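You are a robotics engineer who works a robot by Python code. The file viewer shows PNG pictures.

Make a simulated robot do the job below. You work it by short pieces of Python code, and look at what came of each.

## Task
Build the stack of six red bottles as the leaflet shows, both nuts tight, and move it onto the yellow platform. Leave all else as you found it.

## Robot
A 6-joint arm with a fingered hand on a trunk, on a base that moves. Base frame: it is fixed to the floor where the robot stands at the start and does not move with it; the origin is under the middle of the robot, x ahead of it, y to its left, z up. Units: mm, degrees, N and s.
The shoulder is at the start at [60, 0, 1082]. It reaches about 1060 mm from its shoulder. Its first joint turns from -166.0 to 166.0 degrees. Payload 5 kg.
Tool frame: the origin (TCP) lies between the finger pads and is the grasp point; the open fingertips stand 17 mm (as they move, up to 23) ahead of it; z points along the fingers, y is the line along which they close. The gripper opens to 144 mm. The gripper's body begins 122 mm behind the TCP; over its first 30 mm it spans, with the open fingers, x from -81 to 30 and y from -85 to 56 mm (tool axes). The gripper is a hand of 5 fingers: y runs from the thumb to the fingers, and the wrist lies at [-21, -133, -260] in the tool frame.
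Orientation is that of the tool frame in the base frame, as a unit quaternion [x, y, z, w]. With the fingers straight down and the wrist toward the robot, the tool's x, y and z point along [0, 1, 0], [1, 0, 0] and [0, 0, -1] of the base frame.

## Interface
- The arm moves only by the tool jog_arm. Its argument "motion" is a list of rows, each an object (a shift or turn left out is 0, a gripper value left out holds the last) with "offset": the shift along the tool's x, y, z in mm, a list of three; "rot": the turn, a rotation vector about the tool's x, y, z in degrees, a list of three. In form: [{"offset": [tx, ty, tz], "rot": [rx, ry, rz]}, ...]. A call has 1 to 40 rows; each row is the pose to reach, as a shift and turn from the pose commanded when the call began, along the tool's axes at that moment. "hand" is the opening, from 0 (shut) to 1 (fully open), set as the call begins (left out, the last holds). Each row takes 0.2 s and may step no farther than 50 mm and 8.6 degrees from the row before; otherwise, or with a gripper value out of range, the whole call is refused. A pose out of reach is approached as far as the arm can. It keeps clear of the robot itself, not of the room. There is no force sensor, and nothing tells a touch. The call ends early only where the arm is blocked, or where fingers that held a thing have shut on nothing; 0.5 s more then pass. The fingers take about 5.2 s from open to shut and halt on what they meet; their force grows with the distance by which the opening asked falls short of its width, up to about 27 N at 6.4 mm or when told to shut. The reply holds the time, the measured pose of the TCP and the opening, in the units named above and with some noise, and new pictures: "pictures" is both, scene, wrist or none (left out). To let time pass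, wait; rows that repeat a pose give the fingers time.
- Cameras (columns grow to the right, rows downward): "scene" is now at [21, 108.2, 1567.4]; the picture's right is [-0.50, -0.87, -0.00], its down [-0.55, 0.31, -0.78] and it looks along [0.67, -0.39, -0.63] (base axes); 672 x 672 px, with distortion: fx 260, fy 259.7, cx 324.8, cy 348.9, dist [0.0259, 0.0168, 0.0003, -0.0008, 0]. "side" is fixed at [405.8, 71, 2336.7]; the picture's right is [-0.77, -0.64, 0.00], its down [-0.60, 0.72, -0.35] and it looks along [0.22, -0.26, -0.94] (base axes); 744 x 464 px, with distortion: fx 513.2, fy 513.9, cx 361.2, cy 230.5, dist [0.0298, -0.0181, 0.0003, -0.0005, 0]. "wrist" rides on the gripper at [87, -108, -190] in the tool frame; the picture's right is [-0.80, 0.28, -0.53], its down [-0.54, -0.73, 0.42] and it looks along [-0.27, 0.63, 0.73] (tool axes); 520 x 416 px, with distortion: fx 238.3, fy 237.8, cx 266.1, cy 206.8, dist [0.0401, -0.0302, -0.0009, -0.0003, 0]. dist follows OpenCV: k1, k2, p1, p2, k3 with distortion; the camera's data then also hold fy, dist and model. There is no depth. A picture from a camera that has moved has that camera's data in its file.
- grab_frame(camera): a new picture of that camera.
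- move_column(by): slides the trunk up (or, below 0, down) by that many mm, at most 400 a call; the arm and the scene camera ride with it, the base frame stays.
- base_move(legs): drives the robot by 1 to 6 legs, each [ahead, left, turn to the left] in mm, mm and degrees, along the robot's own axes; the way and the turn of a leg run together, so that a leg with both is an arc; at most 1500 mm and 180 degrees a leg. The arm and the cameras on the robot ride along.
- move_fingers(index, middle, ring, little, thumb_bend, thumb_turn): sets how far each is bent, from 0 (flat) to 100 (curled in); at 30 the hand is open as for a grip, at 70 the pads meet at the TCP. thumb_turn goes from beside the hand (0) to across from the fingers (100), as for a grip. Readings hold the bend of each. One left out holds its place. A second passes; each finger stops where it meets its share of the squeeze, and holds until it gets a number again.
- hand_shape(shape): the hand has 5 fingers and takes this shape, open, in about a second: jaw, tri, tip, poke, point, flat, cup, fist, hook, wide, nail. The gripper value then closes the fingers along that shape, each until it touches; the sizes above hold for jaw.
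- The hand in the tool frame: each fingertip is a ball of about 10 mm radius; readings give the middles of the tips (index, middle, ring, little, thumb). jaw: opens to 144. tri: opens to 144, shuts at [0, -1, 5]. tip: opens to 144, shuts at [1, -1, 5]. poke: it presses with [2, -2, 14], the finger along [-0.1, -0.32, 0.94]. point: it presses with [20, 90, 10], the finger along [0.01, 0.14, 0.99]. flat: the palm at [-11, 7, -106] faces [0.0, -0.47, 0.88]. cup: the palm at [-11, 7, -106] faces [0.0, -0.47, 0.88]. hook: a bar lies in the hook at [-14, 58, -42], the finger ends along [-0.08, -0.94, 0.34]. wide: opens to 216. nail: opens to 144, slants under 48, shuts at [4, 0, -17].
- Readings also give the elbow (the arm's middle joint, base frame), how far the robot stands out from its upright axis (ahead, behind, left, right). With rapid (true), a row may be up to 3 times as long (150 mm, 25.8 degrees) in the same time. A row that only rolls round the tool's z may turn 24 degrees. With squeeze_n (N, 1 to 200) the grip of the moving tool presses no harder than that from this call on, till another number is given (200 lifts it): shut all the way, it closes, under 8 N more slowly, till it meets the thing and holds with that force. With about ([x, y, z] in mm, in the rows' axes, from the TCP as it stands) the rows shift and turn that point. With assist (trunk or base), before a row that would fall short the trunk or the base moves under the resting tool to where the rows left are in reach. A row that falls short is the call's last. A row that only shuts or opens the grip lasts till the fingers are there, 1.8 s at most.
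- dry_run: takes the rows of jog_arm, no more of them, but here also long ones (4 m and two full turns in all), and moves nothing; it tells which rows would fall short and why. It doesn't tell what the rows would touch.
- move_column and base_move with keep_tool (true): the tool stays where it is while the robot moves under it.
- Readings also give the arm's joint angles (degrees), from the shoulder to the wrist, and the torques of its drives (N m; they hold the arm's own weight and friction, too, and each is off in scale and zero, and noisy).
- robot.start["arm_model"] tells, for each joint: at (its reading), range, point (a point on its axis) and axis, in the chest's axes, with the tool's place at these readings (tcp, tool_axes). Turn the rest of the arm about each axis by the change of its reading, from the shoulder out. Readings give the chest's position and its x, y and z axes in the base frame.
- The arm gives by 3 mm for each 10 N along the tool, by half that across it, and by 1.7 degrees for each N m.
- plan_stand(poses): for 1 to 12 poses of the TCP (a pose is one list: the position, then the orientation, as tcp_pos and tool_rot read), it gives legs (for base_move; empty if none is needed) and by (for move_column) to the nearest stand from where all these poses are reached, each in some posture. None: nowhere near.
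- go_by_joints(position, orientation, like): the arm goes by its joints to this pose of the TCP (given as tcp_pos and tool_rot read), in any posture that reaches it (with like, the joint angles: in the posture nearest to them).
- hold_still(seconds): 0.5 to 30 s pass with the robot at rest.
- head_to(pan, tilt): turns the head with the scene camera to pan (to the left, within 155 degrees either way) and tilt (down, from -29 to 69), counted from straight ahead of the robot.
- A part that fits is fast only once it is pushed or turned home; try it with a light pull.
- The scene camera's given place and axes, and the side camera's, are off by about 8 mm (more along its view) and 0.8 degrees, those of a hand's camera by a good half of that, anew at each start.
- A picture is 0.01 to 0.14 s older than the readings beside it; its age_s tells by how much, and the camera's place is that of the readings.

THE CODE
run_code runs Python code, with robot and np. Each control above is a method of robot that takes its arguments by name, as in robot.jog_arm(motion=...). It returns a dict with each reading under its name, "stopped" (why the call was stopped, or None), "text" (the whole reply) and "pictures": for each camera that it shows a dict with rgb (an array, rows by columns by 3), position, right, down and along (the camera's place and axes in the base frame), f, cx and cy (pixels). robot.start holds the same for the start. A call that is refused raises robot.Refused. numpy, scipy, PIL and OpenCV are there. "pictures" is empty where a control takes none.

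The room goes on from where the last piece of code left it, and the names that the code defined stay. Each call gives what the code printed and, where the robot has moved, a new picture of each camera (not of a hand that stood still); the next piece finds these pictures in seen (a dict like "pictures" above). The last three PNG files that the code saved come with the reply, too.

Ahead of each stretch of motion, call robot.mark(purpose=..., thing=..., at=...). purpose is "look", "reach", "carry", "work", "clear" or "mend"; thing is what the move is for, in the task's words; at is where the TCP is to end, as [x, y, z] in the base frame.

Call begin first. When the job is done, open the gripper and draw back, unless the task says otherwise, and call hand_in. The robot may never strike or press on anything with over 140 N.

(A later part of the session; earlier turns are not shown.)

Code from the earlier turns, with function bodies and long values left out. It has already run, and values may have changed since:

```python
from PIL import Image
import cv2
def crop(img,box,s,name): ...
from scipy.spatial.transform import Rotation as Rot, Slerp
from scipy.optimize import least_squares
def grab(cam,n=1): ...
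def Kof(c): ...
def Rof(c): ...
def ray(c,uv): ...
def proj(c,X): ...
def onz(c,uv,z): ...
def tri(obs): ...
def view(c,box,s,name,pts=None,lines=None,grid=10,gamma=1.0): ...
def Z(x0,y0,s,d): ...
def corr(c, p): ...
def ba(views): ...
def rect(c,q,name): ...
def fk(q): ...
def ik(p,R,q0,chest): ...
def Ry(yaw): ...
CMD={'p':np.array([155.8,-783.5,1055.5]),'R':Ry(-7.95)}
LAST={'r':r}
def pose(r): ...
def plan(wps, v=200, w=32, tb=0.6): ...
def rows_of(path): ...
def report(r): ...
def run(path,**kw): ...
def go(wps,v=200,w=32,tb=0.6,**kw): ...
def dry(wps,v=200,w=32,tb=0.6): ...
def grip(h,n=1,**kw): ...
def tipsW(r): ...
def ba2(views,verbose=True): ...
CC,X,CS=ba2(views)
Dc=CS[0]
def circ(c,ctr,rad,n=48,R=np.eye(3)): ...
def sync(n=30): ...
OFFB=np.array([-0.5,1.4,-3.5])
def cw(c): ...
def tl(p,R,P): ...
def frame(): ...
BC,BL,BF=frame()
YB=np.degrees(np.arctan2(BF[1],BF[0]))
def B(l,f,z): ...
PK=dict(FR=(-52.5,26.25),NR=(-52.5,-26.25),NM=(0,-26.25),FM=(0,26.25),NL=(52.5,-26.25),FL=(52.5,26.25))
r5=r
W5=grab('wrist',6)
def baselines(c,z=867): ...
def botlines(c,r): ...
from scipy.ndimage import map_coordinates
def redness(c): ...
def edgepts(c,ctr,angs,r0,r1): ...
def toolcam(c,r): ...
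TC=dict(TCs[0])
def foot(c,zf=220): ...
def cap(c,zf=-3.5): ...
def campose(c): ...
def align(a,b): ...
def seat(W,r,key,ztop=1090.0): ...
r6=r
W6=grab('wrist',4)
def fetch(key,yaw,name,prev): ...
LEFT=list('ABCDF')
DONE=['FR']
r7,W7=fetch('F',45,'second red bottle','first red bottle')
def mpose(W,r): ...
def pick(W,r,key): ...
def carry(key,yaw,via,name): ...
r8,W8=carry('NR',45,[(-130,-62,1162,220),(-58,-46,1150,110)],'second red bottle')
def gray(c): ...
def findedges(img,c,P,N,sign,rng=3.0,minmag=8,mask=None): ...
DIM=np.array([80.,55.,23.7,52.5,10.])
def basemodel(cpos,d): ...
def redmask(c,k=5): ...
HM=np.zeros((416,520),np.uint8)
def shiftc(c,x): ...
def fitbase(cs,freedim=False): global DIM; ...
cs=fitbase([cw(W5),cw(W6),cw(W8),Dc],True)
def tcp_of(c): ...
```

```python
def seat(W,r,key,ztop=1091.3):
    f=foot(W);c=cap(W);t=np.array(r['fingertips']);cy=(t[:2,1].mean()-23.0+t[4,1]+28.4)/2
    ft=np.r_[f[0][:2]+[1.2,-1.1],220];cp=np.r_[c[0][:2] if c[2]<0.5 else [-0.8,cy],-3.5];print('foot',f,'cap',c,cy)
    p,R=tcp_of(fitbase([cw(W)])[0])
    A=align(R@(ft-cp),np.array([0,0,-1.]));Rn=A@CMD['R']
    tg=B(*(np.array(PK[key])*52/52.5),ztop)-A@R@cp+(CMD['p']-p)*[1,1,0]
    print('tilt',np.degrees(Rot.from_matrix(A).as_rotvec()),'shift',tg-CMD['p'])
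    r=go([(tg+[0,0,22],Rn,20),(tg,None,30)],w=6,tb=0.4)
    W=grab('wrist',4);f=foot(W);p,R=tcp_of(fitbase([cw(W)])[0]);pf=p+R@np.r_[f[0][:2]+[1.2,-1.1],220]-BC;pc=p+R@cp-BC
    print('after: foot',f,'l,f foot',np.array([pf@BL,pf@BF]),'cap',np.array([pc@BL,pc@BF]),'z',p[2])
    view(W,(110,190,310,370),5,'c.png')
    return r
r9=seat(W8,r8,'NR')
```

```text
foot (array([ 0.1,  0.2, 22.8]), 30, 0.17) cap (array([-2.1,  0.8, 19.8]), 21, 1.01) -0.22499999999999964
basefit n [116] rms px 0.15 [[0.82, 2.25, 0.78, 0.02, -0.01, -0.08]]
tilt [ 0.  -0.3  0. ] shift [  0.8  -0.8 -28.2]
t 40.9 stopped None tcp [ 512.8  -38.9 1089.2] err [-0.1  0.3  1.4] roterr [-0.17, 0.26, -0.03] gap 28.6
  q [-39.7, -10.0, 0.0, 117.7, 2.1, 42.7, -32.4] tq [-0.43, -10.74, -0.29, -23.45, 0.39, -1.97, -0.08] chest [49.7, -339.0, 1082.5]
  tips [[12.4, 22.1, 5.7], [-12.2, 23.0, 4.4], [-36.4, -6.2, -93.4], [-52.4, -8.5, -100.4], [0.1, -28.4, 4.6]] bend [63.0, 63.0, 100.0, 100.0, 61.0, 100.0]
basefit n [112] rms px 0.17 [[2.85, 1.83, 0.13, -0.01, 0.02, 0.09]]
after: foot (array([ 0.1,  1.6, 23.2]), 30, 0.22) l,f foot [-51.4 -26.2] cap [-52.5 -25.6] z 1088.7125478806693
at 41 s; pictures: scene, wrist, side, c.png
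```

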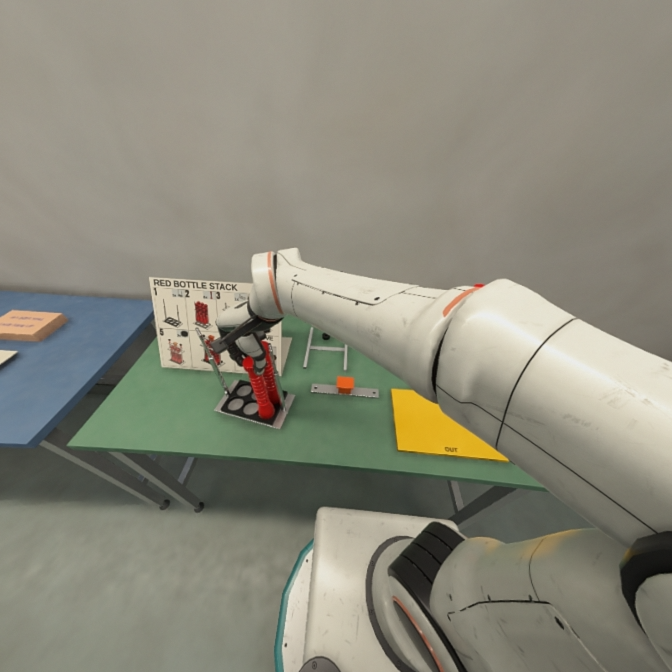

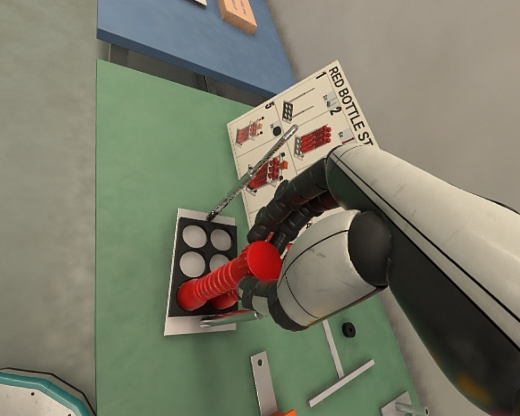

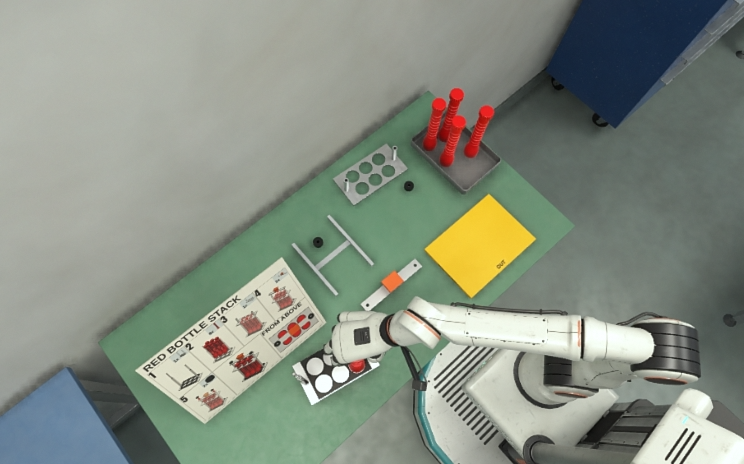

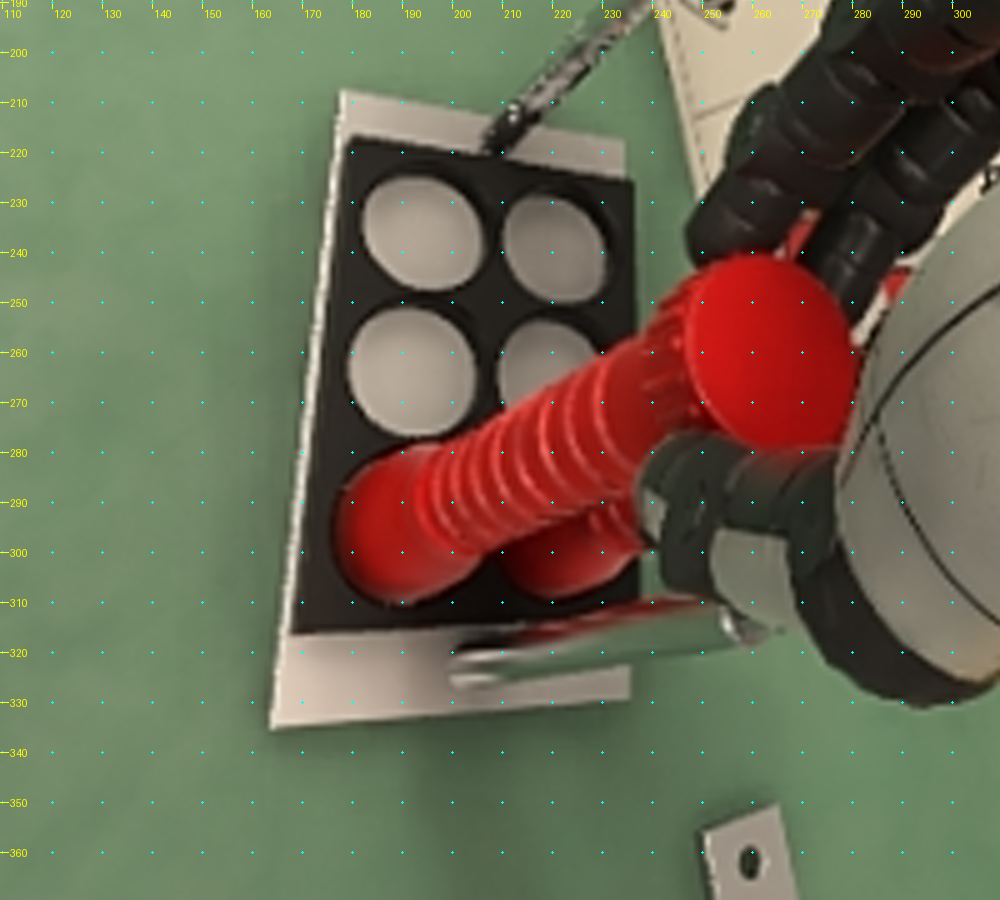

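```python
LEFT=list('ABCD');DONE=['FR','NR']
r10,W10=fetch('C',-12,'third red bottle','second red bottle')
Image.open('a.png').save('c.png')
pick(W10,r10,'C')
r11,W11=carry('NM',-12,[(-95,-92,1162,220),(4,-88,1155,150),(5,-45,1140,110)],'third red bottle')
```

```text
t 42.6 stopped None tcp [ 511.6  -37.5 1088.3] err [-1.3  1.7  0.5] roterr [-0.17, 0.26, -0.03] gap 51.9
  q [-39.7, -10.0, 0.0, 117.7, 2.1, 42.6, -32.4] tq [-0.13, -11.41, -0.36, -24.16, 0.48, -2.26, -0.06] chest [49.8, -339.0, 1082.5]
  tips [[11.6, 36.3, 4.4], [-11.8, 37.0, 6.1], [-35.9, -8.9, -80.2], [-51.8, -10.9, -89.1], [-0.5, -37.5, 4.9]] bend [56.0, 55.0, 96.0, 97.0, 56.0, 100.0]
25 every row is in reach
fingertips at the last pose, as now bent (base frame): [[751.0, -703.0, 1114.0], [747.0, -727.0, 1113.0], [697.0, -741.0, 1199.0], [692.0, -756.0, 1208.0], [676.0, -700.0, 1114.0]]
t 48.6 stopped None tcp [ 713.6 -708.2 1117.1] err [-0.7  0.1 -0.5] roterr [-0.02, -0.16, 0.23] gap 52.2
  q [29.0, 22.8, 0.0, 74.6, 4.1, 58.0, -48.9] tq [-0.22, -21.25, -0.17, -24.34, 0.98, -1.76, -0.04] chest [50.2, -340.6, 1081.9]
  tips [[11.6, 36.3, 4.4], [-11.8, 37.0, 6.1], [-36.3, -9.7, -77.7], [-50.9, -11.8, -88.5], [-0.5, -37.5, 4.9]] bend [56.0, 55.0, 95.0, 96.0, 56.0, 100.0]
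cap (array([-2.7,  2.2, 19.8]), 18, 1.61) [ 714.7 -711.4 1089. ] foot (array([-1.5, -0.3, 22.3]), 30, 0.28) [ 712.  -708.9  865.5] BA [ 715.6 -709.  1089.1]
t 50.6 stopped None tcp [ 713.5 -707.6 1088.1] err [-0.3  0.6  1.2] roterr [0.07, -0.09, 0.23] gap 52.2
  q [29.0, 23.2, 0.0, 78.2, 6.6, 53.6, -49.5] tq [-0.41, -21.69, -0.13, -24.43, 0.88, -1.56, -0.07] chest [50.3, -340.7, 1081.9]
  tips [[11.6, 36.3, 4.4], [-11.8, 37.0, 6.1], [-36.3, -9.7, -77.7], [-50.9, -11.8, -88.5], [-0.5, -37.5, 4.9]] bend [56.0, 55.0, 95.0, 96.0, 56.0, 100.0]
t 52.5 stopped None tcp [ 713.2 -707.5 1088.4] err [-0.6  0.7  1.5] roterr [-0.02, -0.16, 0.23] gap 32.3
  q [29.0, 23.2, 0.0, 78.3, 6.7, 53.6, -49.5] tq [0.06, -20.98, -0.11, -24.3, 0.95, -1.72, -0.08] chest [50.3, -340.7, 1081.9]
  tips [[12.0, 23.0, 5.6], [-11.8, 27.0, 5.1], [-35.5, -9.4, -84.8], [-51.8, -11.3, -94.1], [0.7, -27.2, 3.9]] bend [62.0, 61.0, 98.0, 100.0, 61.0, 100.0]
Traceback (most recent call last):
  File "code22", line 5, in <module>
    pick(W10,r10,'C')
    ~~~~^^^^^^^^^^^^^
  File "code19", line 12, in pick
    r=grip(0.0,squeeze_n=16);assert 25<r['finger_gap']<32
                                    ^^^^^^^^^^^^^^^^^^^^^
AssertionError
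at 53 s; pictures: scene, wrist, side, a.png, b.png, c.png
```

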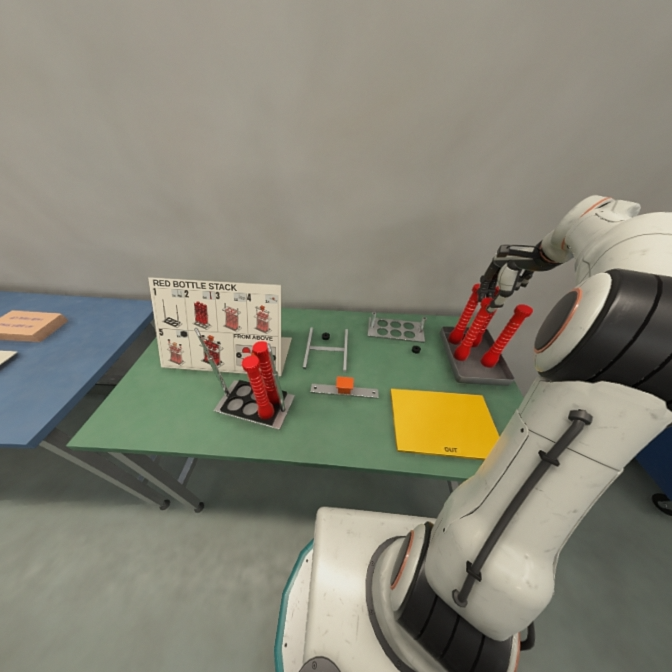

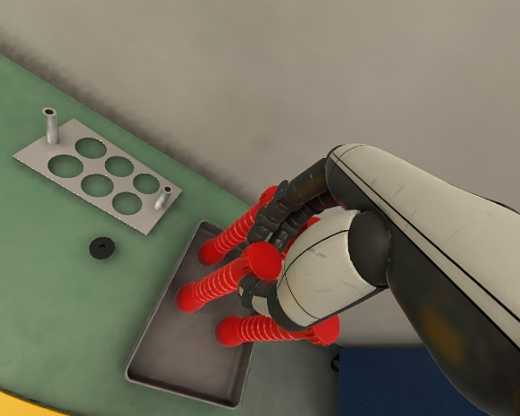

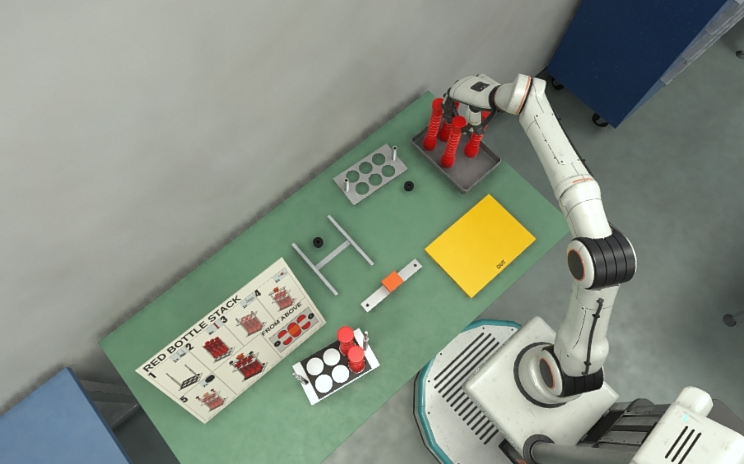

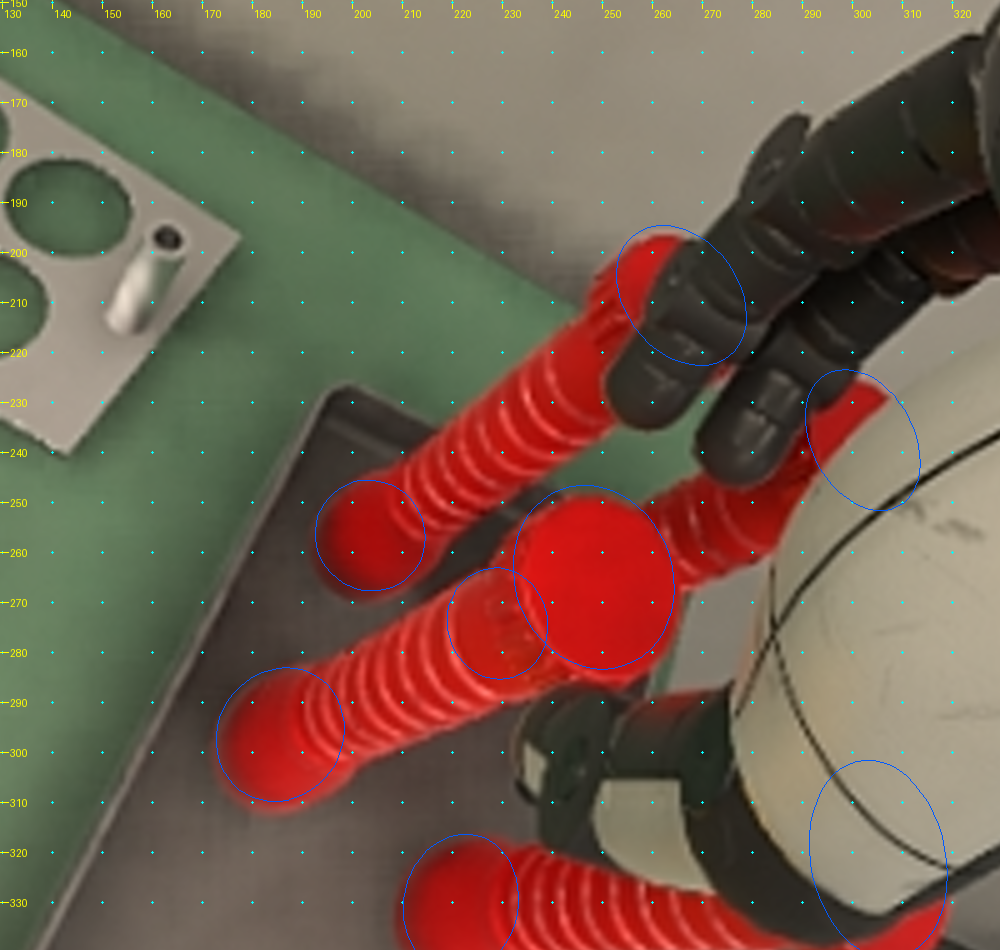

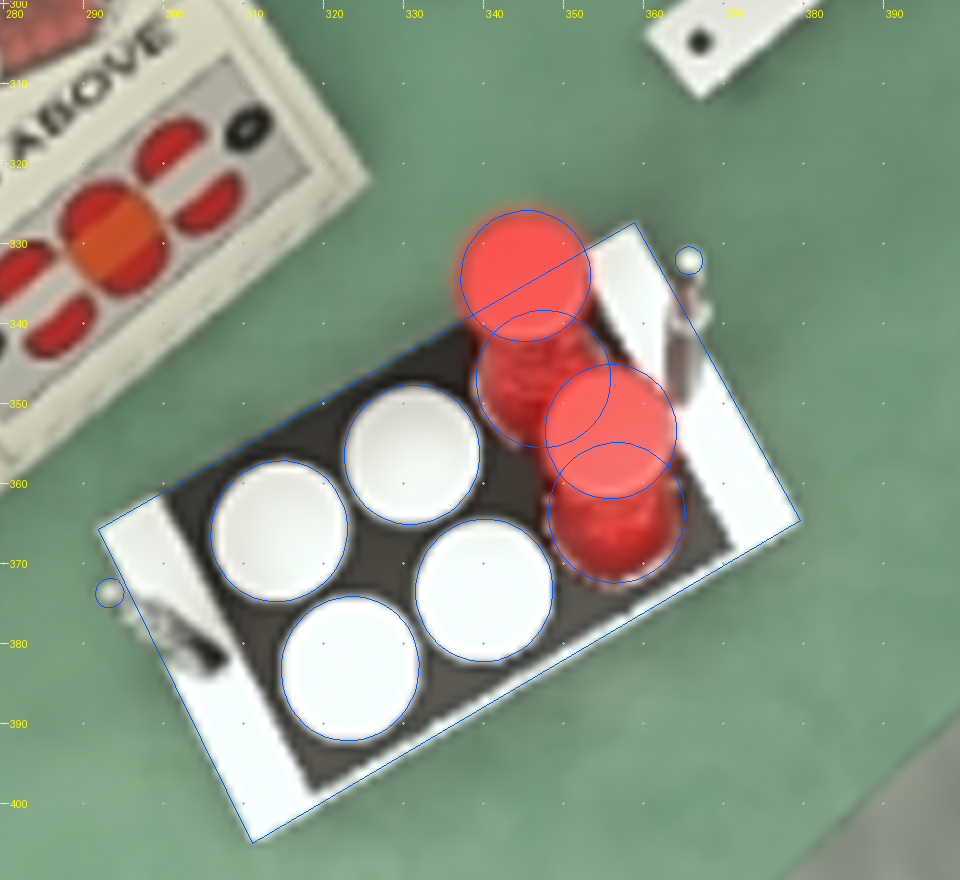

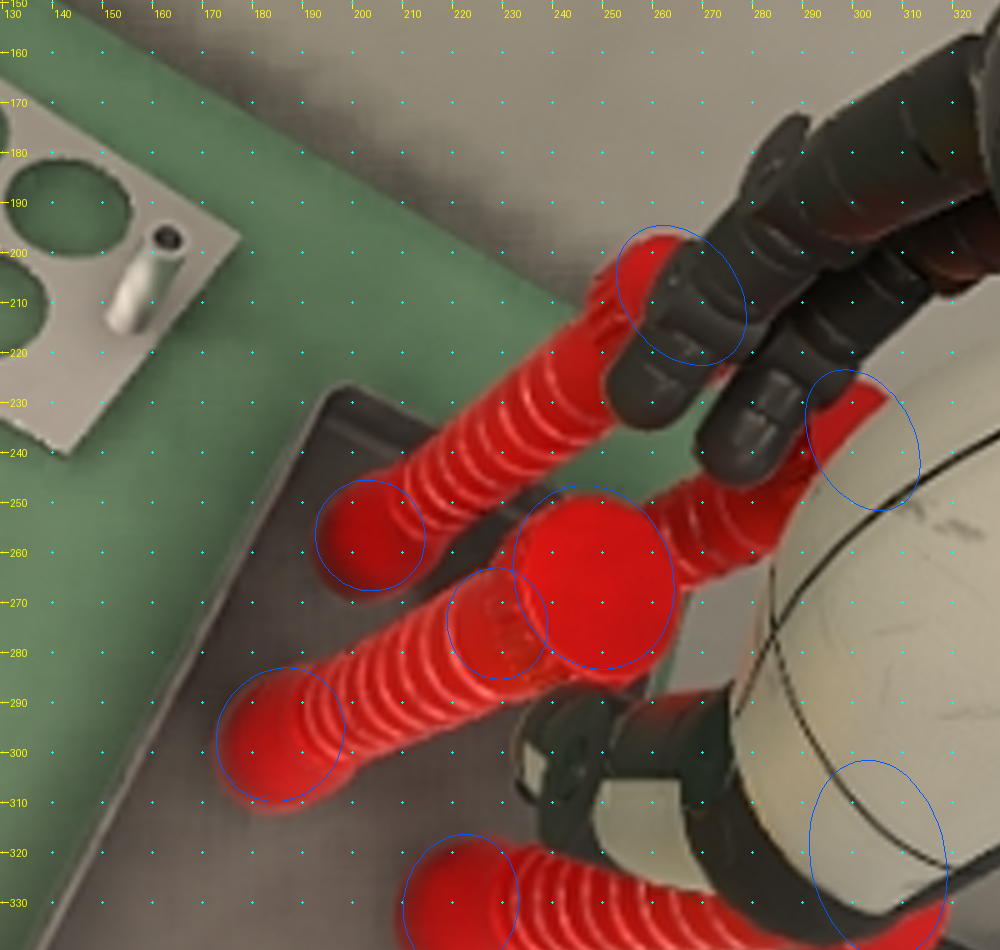

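```python
W=grab('wrist',6);print(foot(W),cap(W))
view(W,(160,190,310,330),7,'a.png',lines=[circ(TC,[-0.8,1.4,-3.5],19.7),circ(TC,[-2.5,1.4,-1.5],19.7)],pts=proj(TC,np.array(LAST['r']['fingertips'])),gamma=.7)
```

```text
(array([ 0. , -5.2, 22.1]), 30, 0.54) (array([-2.5,  0.7, 19.8]), 22, 0.12)
at 53 s; pictures: a.png
```

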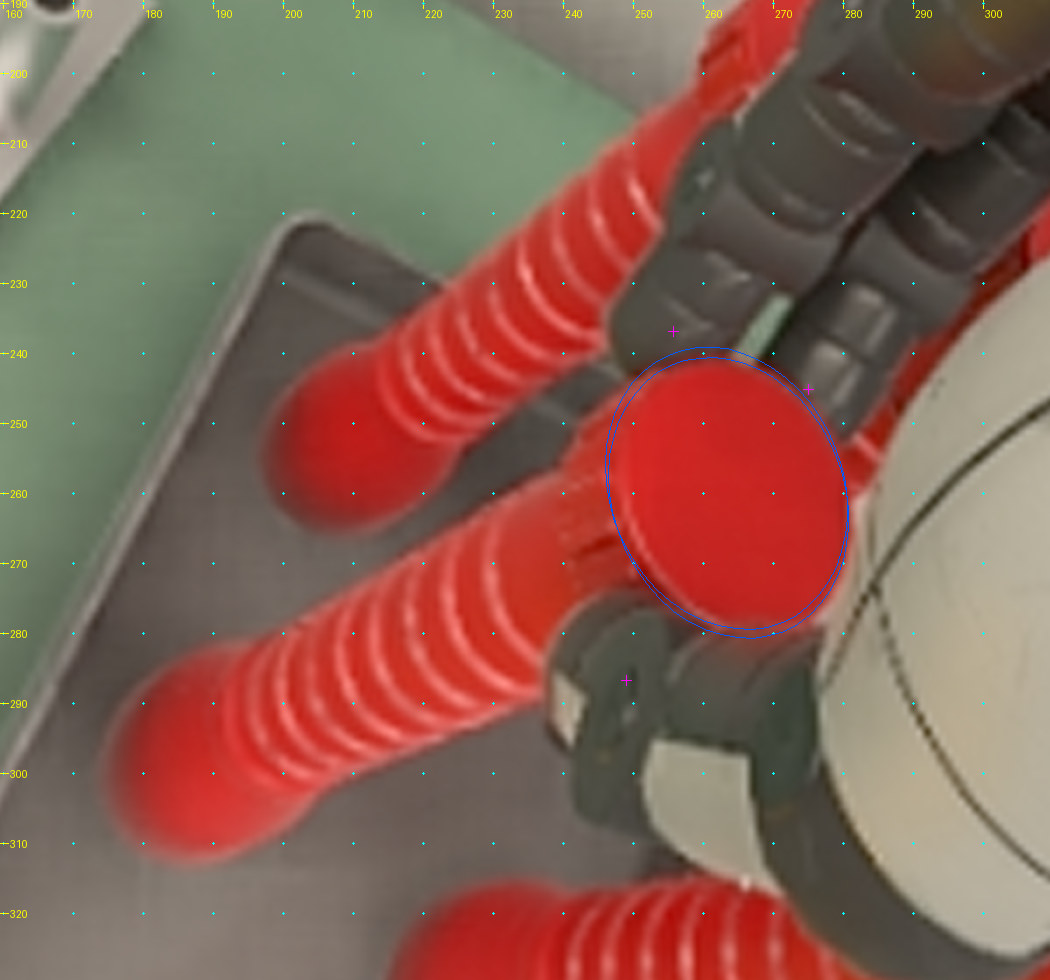

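```python
r11,W11=carry('NM',-12,[(-95,-92,1164,220),(4,-88,1155,150),(5,-45,1140,110)],'third red bottle')
def seat(W,r,key,dz=0,ztop=1091.3):
    f=foot(W,220+dz);c=cap(W,-3.5+dz);t=np.array(r['fingertips']);cy=(t[:2,1].mean()-23.0+t[4,1]+28.4)/2
    ft=np.r_[f[0][:2]+[1.2,-1.1],220+dz];cp=np.r_[c[0][:2] if c[2]<0.5 else [-0.8,cy],-3.5+dz];print('foot',f,'cap',c,cy)
    p,R=tcp_of(fitbase([cw(W)])[0])
    A=align(R@(ft-cp),np.array([0,0,-1.]));Rn=A@CMD['R']
    tg=B(*(np.array(PK[key])*52/52.5),ztop)-A@R@cp+(CMD['p']-p)*[1,1,0]
    print('tilt',np.degrees(Rot.from_matrix(A).as_rotvec()),'shift',tg-CMD['p'])
    assert Rot.from_matrix(A).magnitude()<0.09 and np.linalg.norm((tg-CMD['p'])[:2])<6
    r=go([(tg+[0,0,22],Rn,20),(tg,None,30)],w=6,tb=0.4)
    W=grab('wrist',4);f=foot(W,220+dz);p,R=tcp_of(fitbase([cw(W)])[0]);pf=p+R@np.r_[f[0][:2]+[1.2,-1.1],220+dz]-BC;pc=p+R@cp-BC
    print('after: foot',f,'l,f foot',np.array([pf@BL,pf@BF]),'cap',np.array([pc@BL,pc@BF]),'z',p[2])
    view(W,(110,190,310,370),5,'c.png')
    return r
```

```text
31 every row is in reach
fingertips at the last pose, as now bent (base frame): [[554.0, 20.0, 1111.0], [553.0, -4.0, 1112.0], [511.0, -19.0, 1203.0], [508.0, -35.0, 1212.0], [502.0, 18.0, 1113.0]]
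t 59.8 stopped None tcp [ 528.7   13.1 1117.1] err [-1.   0.6  1.1] roterr [-0.11, -0.23, 0.23] gap 29.9
  q [-60.2, 2.5, 0.0, 100.8, -58.4, 75.3, 56.1] tq [-0.22, -15.29, -0.35, -22.76, -2.17, -1.69, -0.06] chest [49.5, -338.7, 1081.9]
  tips [[13.2, 22.0, 5.5], [-13.2, 25.7, 4.0], [-34.6, -5.7, -93.1], [-51.7, -8.1, -99.9], [0.7, -27.2, 3.9]] bend [63.0, 62.0, 100.0, 100.0, 62.0, 100.0]
(array([ 1.4, -0.9, 22.6]), 30, 0.19) (array([-2.8,  0.2, 19.8]), 22, 0.15)
at 60 s; pictures: scene, wrist, side, a.png
```

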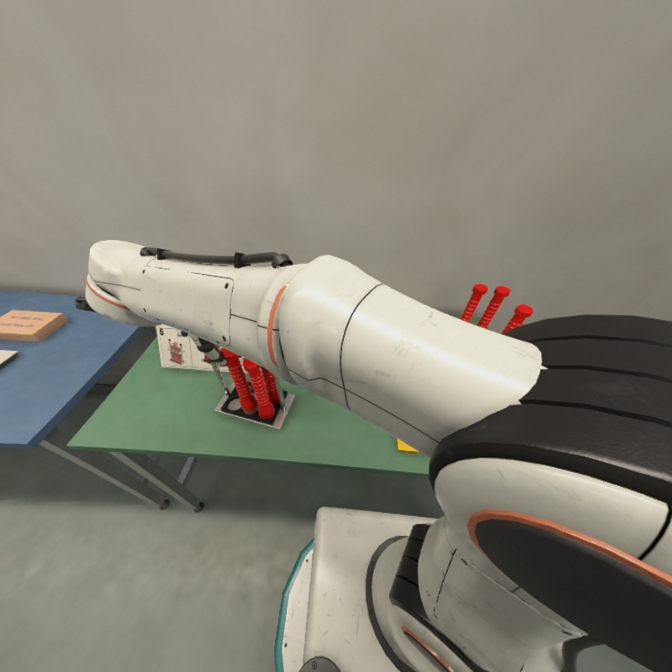

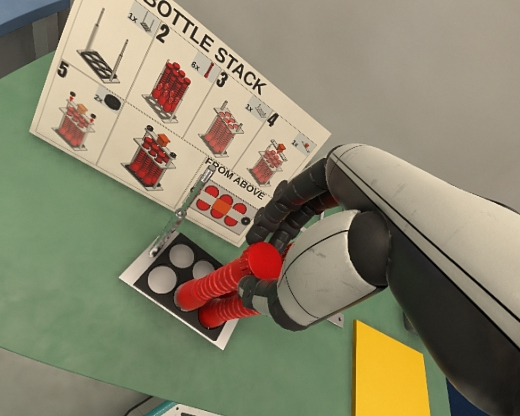

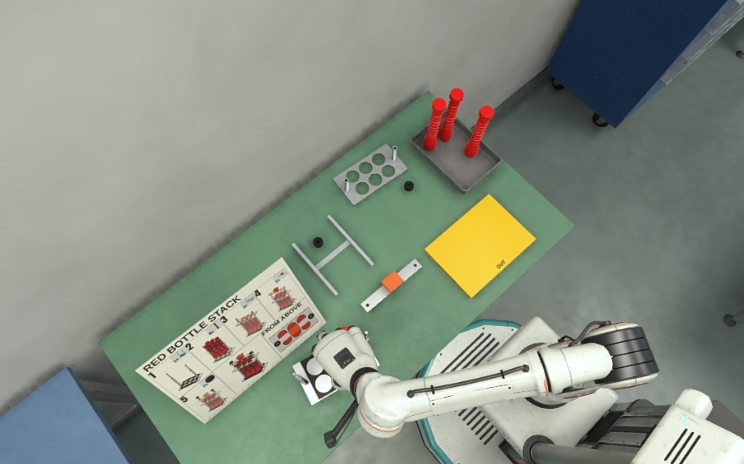

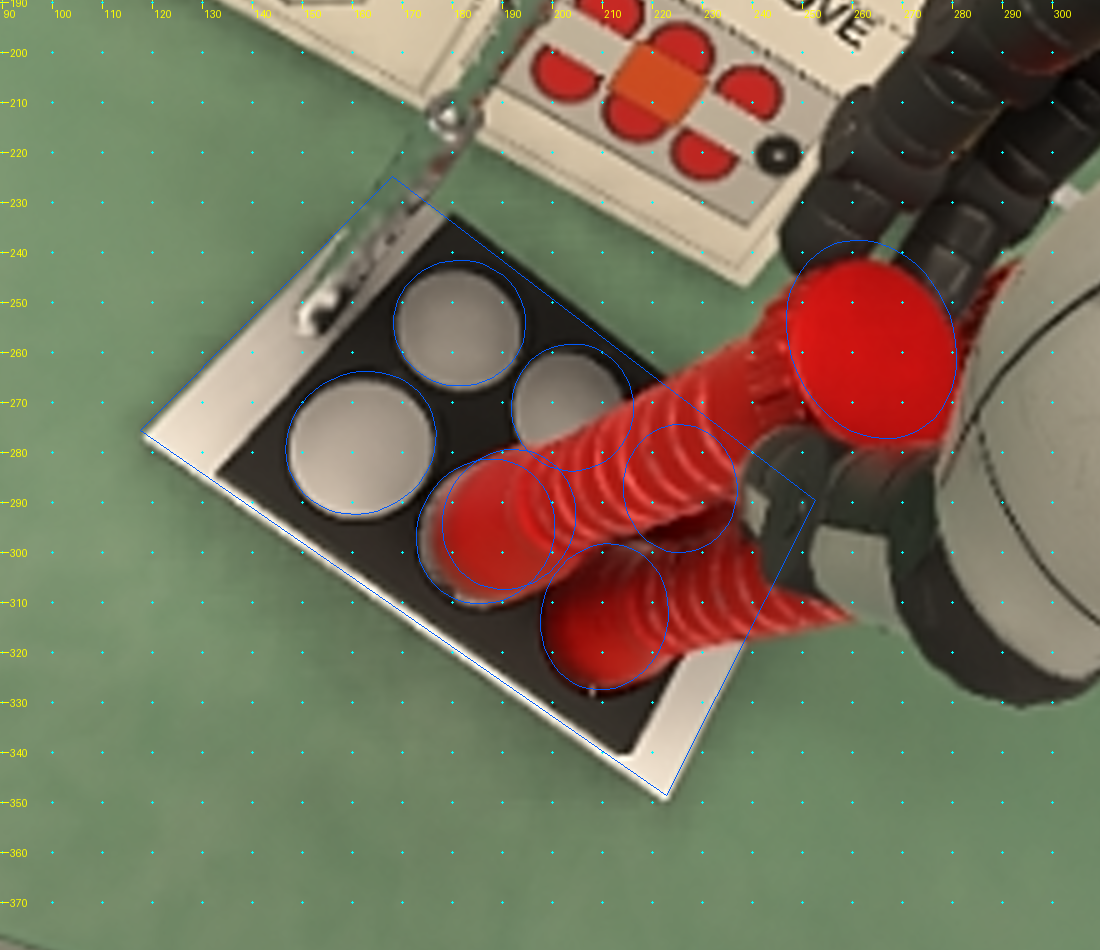

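```python
r12=seat(W11,r11,'NM',dz=1.5)
```

```text
foot (array([ 1.1, -0.5, 22.7]), 30, 0.19) cap (array([-3.7,  1.2, 19.8]), 22, 0.16) 1.0250000000000004
basefit n [92] rms px 0.09 [[1.18, -0.1, -0.39, 0.01, 0.01, 0.13]]
tilt [-1.4 -0.3  0. ] shift [  2.2   2.  -26.8]
t 61.9 stopped None tcp [ 530.8   15.  1091.9] err [-1.1  0.5  2.7] roterr [-0.11, -0.23, 0.15] gap 30.0
  q [-60.8, 4.5, 0.0, 102.3, -59.9, 73.5, 59.2] tq [-0.29, -13.77, -0.49, -19.87, -1.88, -1.04, -0.1] chest [49.3, -338.7, 1082.0]
  tips [[12.5, 23.3, 6.2], [-12.3, 25.5, 4.3], [-34.6, -5.7, -93.1], [-51.7, -8.1, -99.9], [0.7, -27.2, 3.9]] bend [63.0, 61.0, 100.0, 100.0, 62.0, 100.0]
basefit n [91] rms px 0.11 [[1.82, 0.2, 0.17, -0.0, -0.01, 0.11]]
after: foot (array([ 1. , -1.3, 23. ]), 30, 0.33) l,f foot [  0.6 -26.2] cap [  0.3 -25.6] z 1090.1430346106304
at 62 s; pictures: scene, wrist, side, c.png
```

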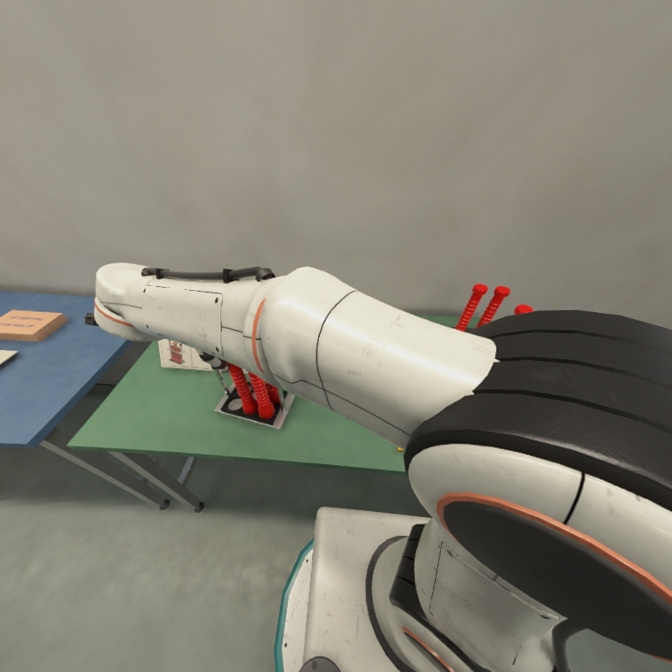

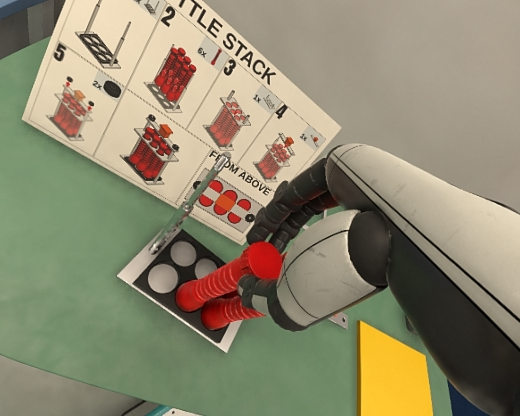

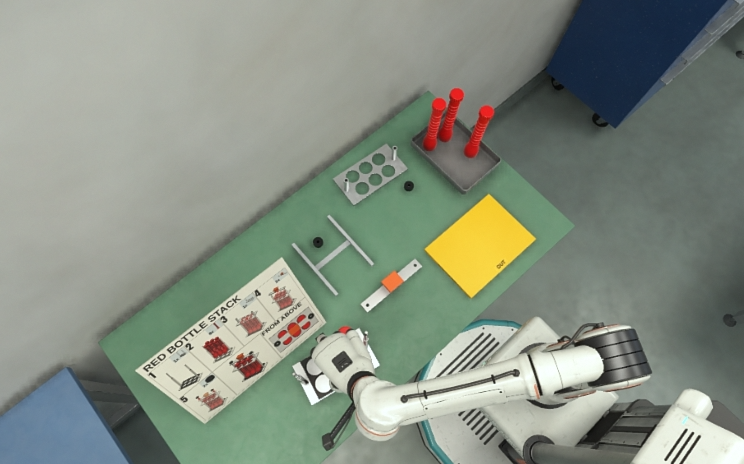

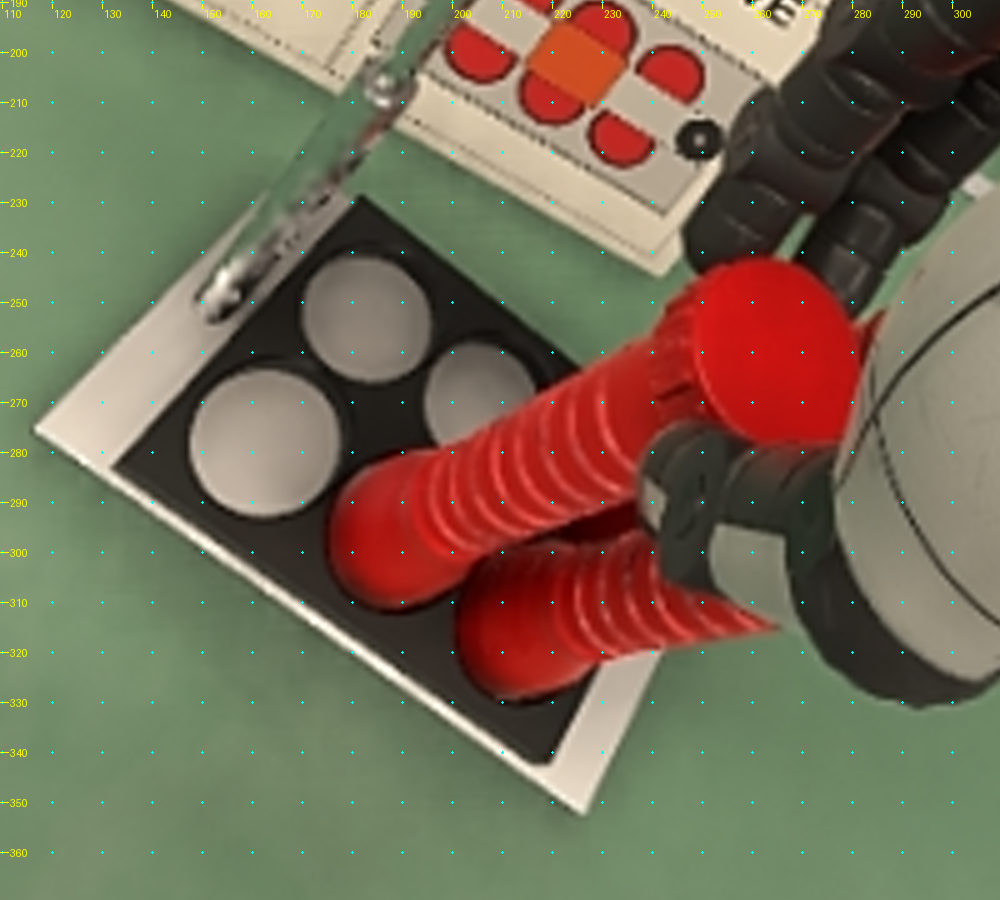

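```python
def fetch(key,yaw,name,prev,h=0.37):
    robot.mark(purpose='clear',thing=prev,at=list(CMD['p']+[0,0,85]))
    grip(h)
    R=Ry(yaw);tg=X[key]-R@OFFB
    wps=[(CMD['p']+[0,0,90],None,110),(tg+[0,0,70],R,230),(tg+[0,0,32],None,90)]
    dry(wps)
    robot.mark(purpose='reach',thing=name,at=list(tg))
    r=go(wps);W=grab('wrist',4)
    D=grab('side',4)
    view(D,(280,300,400,410),8,'b.png',lines=baselines(Dc)+[circ(Dc,B(*PK[k],1092),19.5) for k in DONE])
    return r,W
def pick(W,r,key):
    p,R=pose(r);p2,R2=campose(W);p=(p+p2+CMD['p']+[-.3,.3,.3])/3;R=Rot.from_matrix([R,R2,CMD['R']]).mean().as_matrix()
    z=p[2]-1089;c=cap(W,z);f=foot(W,z+223.5)
    pc=p+R@np.r_[c[0][:2],z];pf=p+R@np.r_[f[0][:2]+[1.1,-1],z+223.5]
    print('cap',c,pc,'foot',f,pf,'BA',X[key])
    e=(2*pc+pf+X[key])/4 if c[2]<0.8 else (pf+X[key])/2
    assert np.linalg.norm((e-X[key])[:2])<4
    e[2]=1089;tg=e-CMD['R']@OFFB+(CMD['p']-p)*[1,1,0]-[0,0,.3]
    go([(tg,None)],v=60,tb=.4,hand=0.37)
    r=grip(0.0,squeeze_n=16);assert 25<r['finger_gap']<34
    return r
LEFT=list('ABD');DONE=['FR','NR','NM']
r13,W13=fetch('D',0,'fourth red bottle','third red bottle')
pick(W13,r13,'D')
r14,W14=carry('FM',YB+45,[(-110,84,1162,220),(4,82,1155,140),(4,42,1140,100)],'fourth red bottle')
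```

```text
t 63.7 stopped None tcp [ 530.6   15.5 1089.5] err [-1.3  1.   0.3] roterr [-0.11, -0.23, 0.15] gap 53.1
  q [-60.8, 4.5, 0.0, 102.5, -59.9, 73.5, 59.4] tq [-0.03, -14.8, -0.37, -22.63, -2.26, -1.34, -0.11] chest [49.5, -338.6, 1081.9]
  tips [[12.9, 37.1, 6.0], [-12.2, 36.7, 6.3], [-34.9, -9.2, -78.4], [-52.6, -10.9, -88.5], [-0.3, -37.2, 4.6]] bend [55.0, 55.0, 95.0, 97.0, 55.0, 100.0]
27 every row is in reach
fingertips at the last pose, as now bent (base frame): [[711.0, -775.0, 1113.0], [711.0, -800.0, 1113.0], [665.0, -823.0, 1198.0], [663.0, -840.0, 1208.0], [636.0, -788.0, 1115.0]]
t 70.3 stopped None tcp [ 673.8 -787.5 1118.6] err [-0.7  0.7  1. ] roterr [-0.08, -0.08, -0.24] gap 52.9
  q [38.9, 31.1, 0.0, 62.2, 9.1, 73.6, -75.4] tq [-0.64, -22.5, -0.26, -23.48, 1.62, -0.59, -0.07] chest [50.0, -340.6, 1082.1]
  tips [[12.9, 37.1, 6.0], [-12.2, 36.7, 6.3], [-35.7, -9.3, -77.2], [-51.0, -12.6, -88.4], [-0.3, -37.2, 4.6]] bend [55.0, 55.0, 95.0, 96.0, 55.0, 100.0]
cap (array([-1.9,  1.6, 19.8]), 23, 0.09) [ 675.2 -789.5 1089. ] foot (array([ 0.3, -0.2, 22.7]), 30, 0.21) [ 672.7 -786.4  865.5] BA [ 675.9 -788.7 1089.1]
t 71.5 stopped None tcp [ 673.5 -788.4 1085.4] err [-0.7  0.3  0.2] roterr [0.0, -0.16, -0.24] gap 52.9
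  q [39.0, 31.4, 0.0, 66.4, 11.9, 69.1, -76.5] tq [-0.68, -23.08, -0.51, -23.22, 1.84, -0.61, -0.07] chest [50.1, -340.8, 1082.1]
  tips [[12.9, 37.1, 6.0], [-12.2, 36.7, 6.3], [-35.7, -9.3, -77.2], [-51.0, -12.6, -88.4], [-0.3, -37.2, 4.6]] bend [55.0, 55.0, 95.0, 96.0, 55.0, 100.0]
t 73.2 stopped None tcp [ 673.5 -788.5 1085.4] err [-0.7  0.2  0.2] roterr [-0.08, -0.08, -0.24] gap 30.1
  q [39.0, 31.3, 0.0, 66.4, 11.9, 69.0, -76.5] tq [-0.23, -23.24, -0.04, -23.83, 1.78, -0.54, -0.07] chest [50.1, -340.8, 1082.1]
  tips [[13.2, 22.2, 6.2], [-11.6, 24.6, 5.6], [-34.8, -10.4, -85.0], [-50.3, -11.1, -95.6], [1.0, -27.9, 4.4]] bend [63.0, 62.0, 98.0, 100.0, 61.0, 100.0]
30 every row is in reach
fingertips at the last pose, as now bent (base frame): [[592.0, 16.0, 1111.0], [605.0, -6.0, 1112.0], [584.0, -42.0, 1203.0], [590.0, -56.0, 1212.0], [552.0, -18.0, 1113.0]]
t 80.3 stopped None tcp [ 578.1   -5.6 1117.7] err [-0.9  0.5  1.7] roterr [0.1, -0.06, 0.2] gap 29.7
  q [-44.5, -0.6, 0.0, 104.2, -22.4, 46.8, 4.4] tq [-0.15, -14.97, -0.32, -24.22, -0.42, -2.78, -0.12] chest [49.5, -338.2, 1081.1]
  tips [[13.2, 22.2, 6.2], [-11.6, 24.6, 5.6], [-36.0, -5.8, -93.1], [-52.9, -7.8, -100.0], [1.0, -27.9, 4.4]] bend [63.0, 62.0, 100.0, 100.0, 61.0, 100.0]
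(array([10.8, -4.8, 25.9]), 16, 1.34) (array([-2.2,  0.7, 19.8]), 23, 0.17)
at 80 s; pictures: scene, wrist, side, b.png, a.png
```

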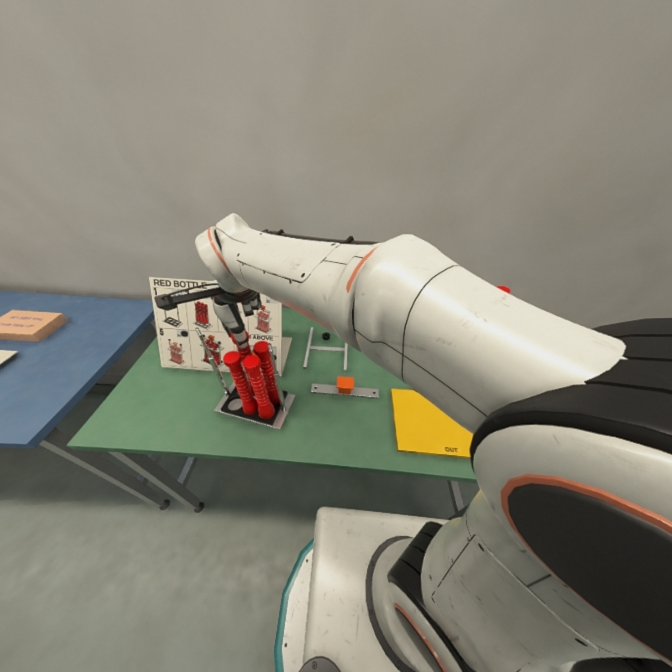

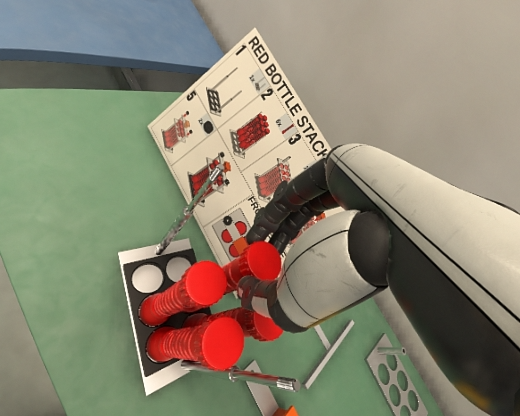

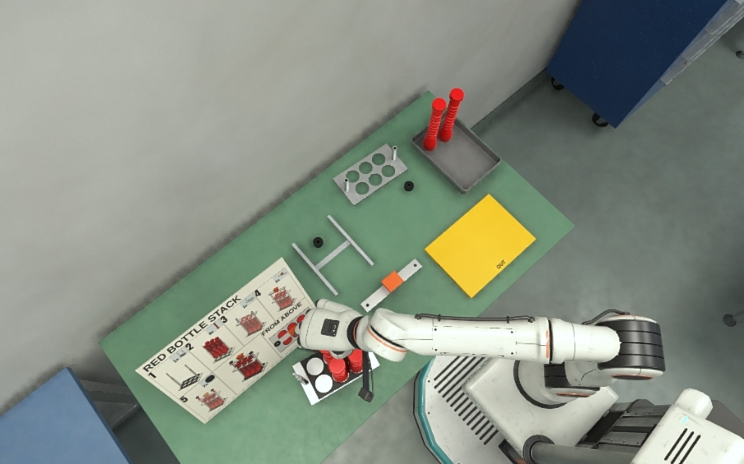

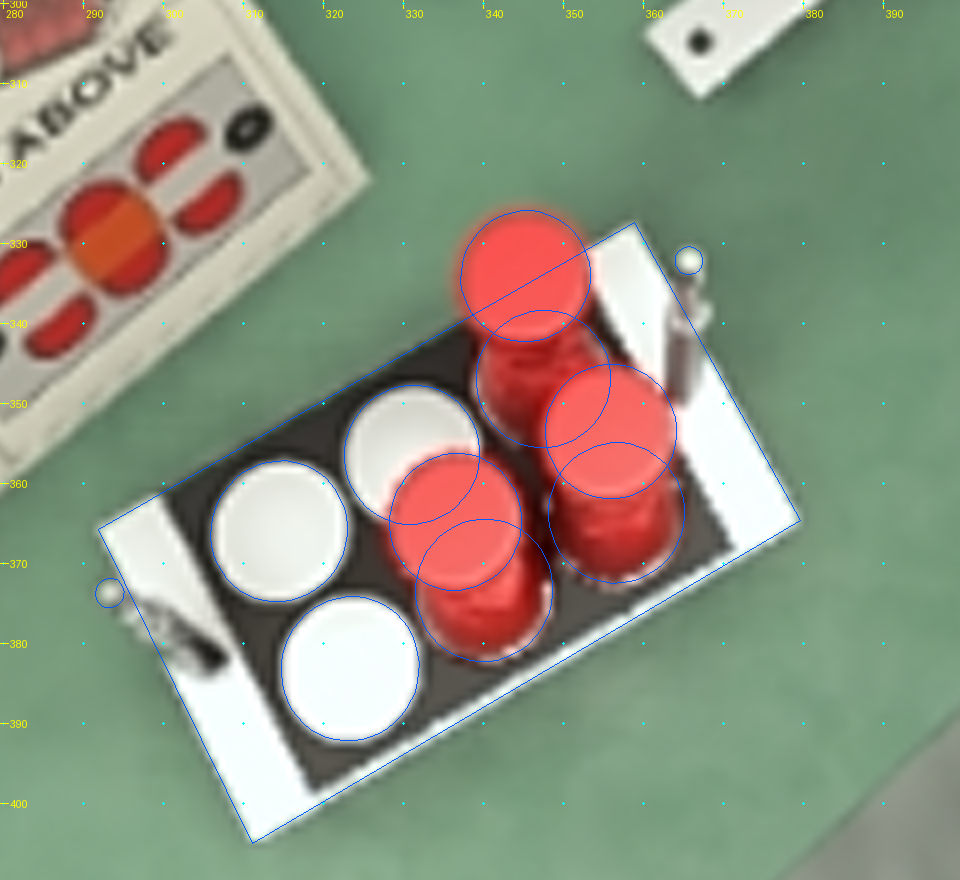

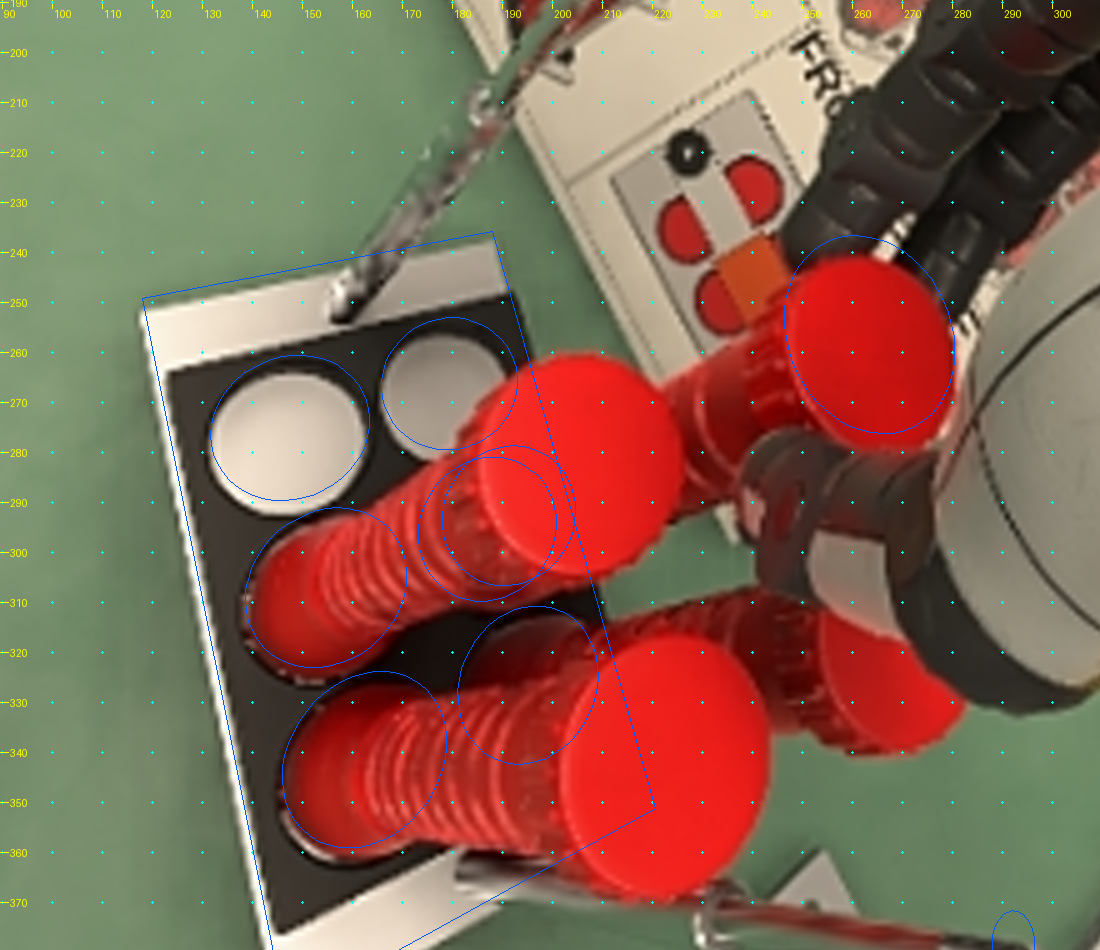

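```python
S=grab('scene',8);D=grab('side',8)
c=fitbase([cw(W14)])[0];c=fitbase([c])[0];p,R=tcp_of(c);print(p,CMD['p'])
def bl(c): return [circ(c,p+R@np.array([-2.2,.7,-3.5]),19.5),circ(c,p+R@np.array([3.,-2,220]),22.3),circ(c,p+R@np.array([3.,-2,205]),22.3)]
view(D,(300,320,380,400),11,'a.png',lines=bl(Dc),gamma=.7)
view(S,(205,320,305,430),9,'b.png',lines=bl(corr(S,CC['scene'])),gamma=.7)
im=Image.new('RGB',(1400,1200))
for i,W in enumerate((W5,W8,W11,W14)):
    view(W,(215,235,285,295),10,'t.png',gamma=.8);im.paste(Image.open('t.png'),(700*(i%2),600*(i//2)))
import os;os.remove('t.png');im.save('c.png')
```

```text
basefit n [71] rms px 0.13 [[2.7, 2.49, -0.8, 0.01, -0.0, 0.13]]
basefit n [71] rms px 0.11 [[0.04, 0.04, -0.21, 0.0, -0.0, -0.01]]
[ 579.3   -4.5 1116. ] [ 579.    -6.1 1116. ]
at 80 s; pictures: a.png, b.png, c.png
```

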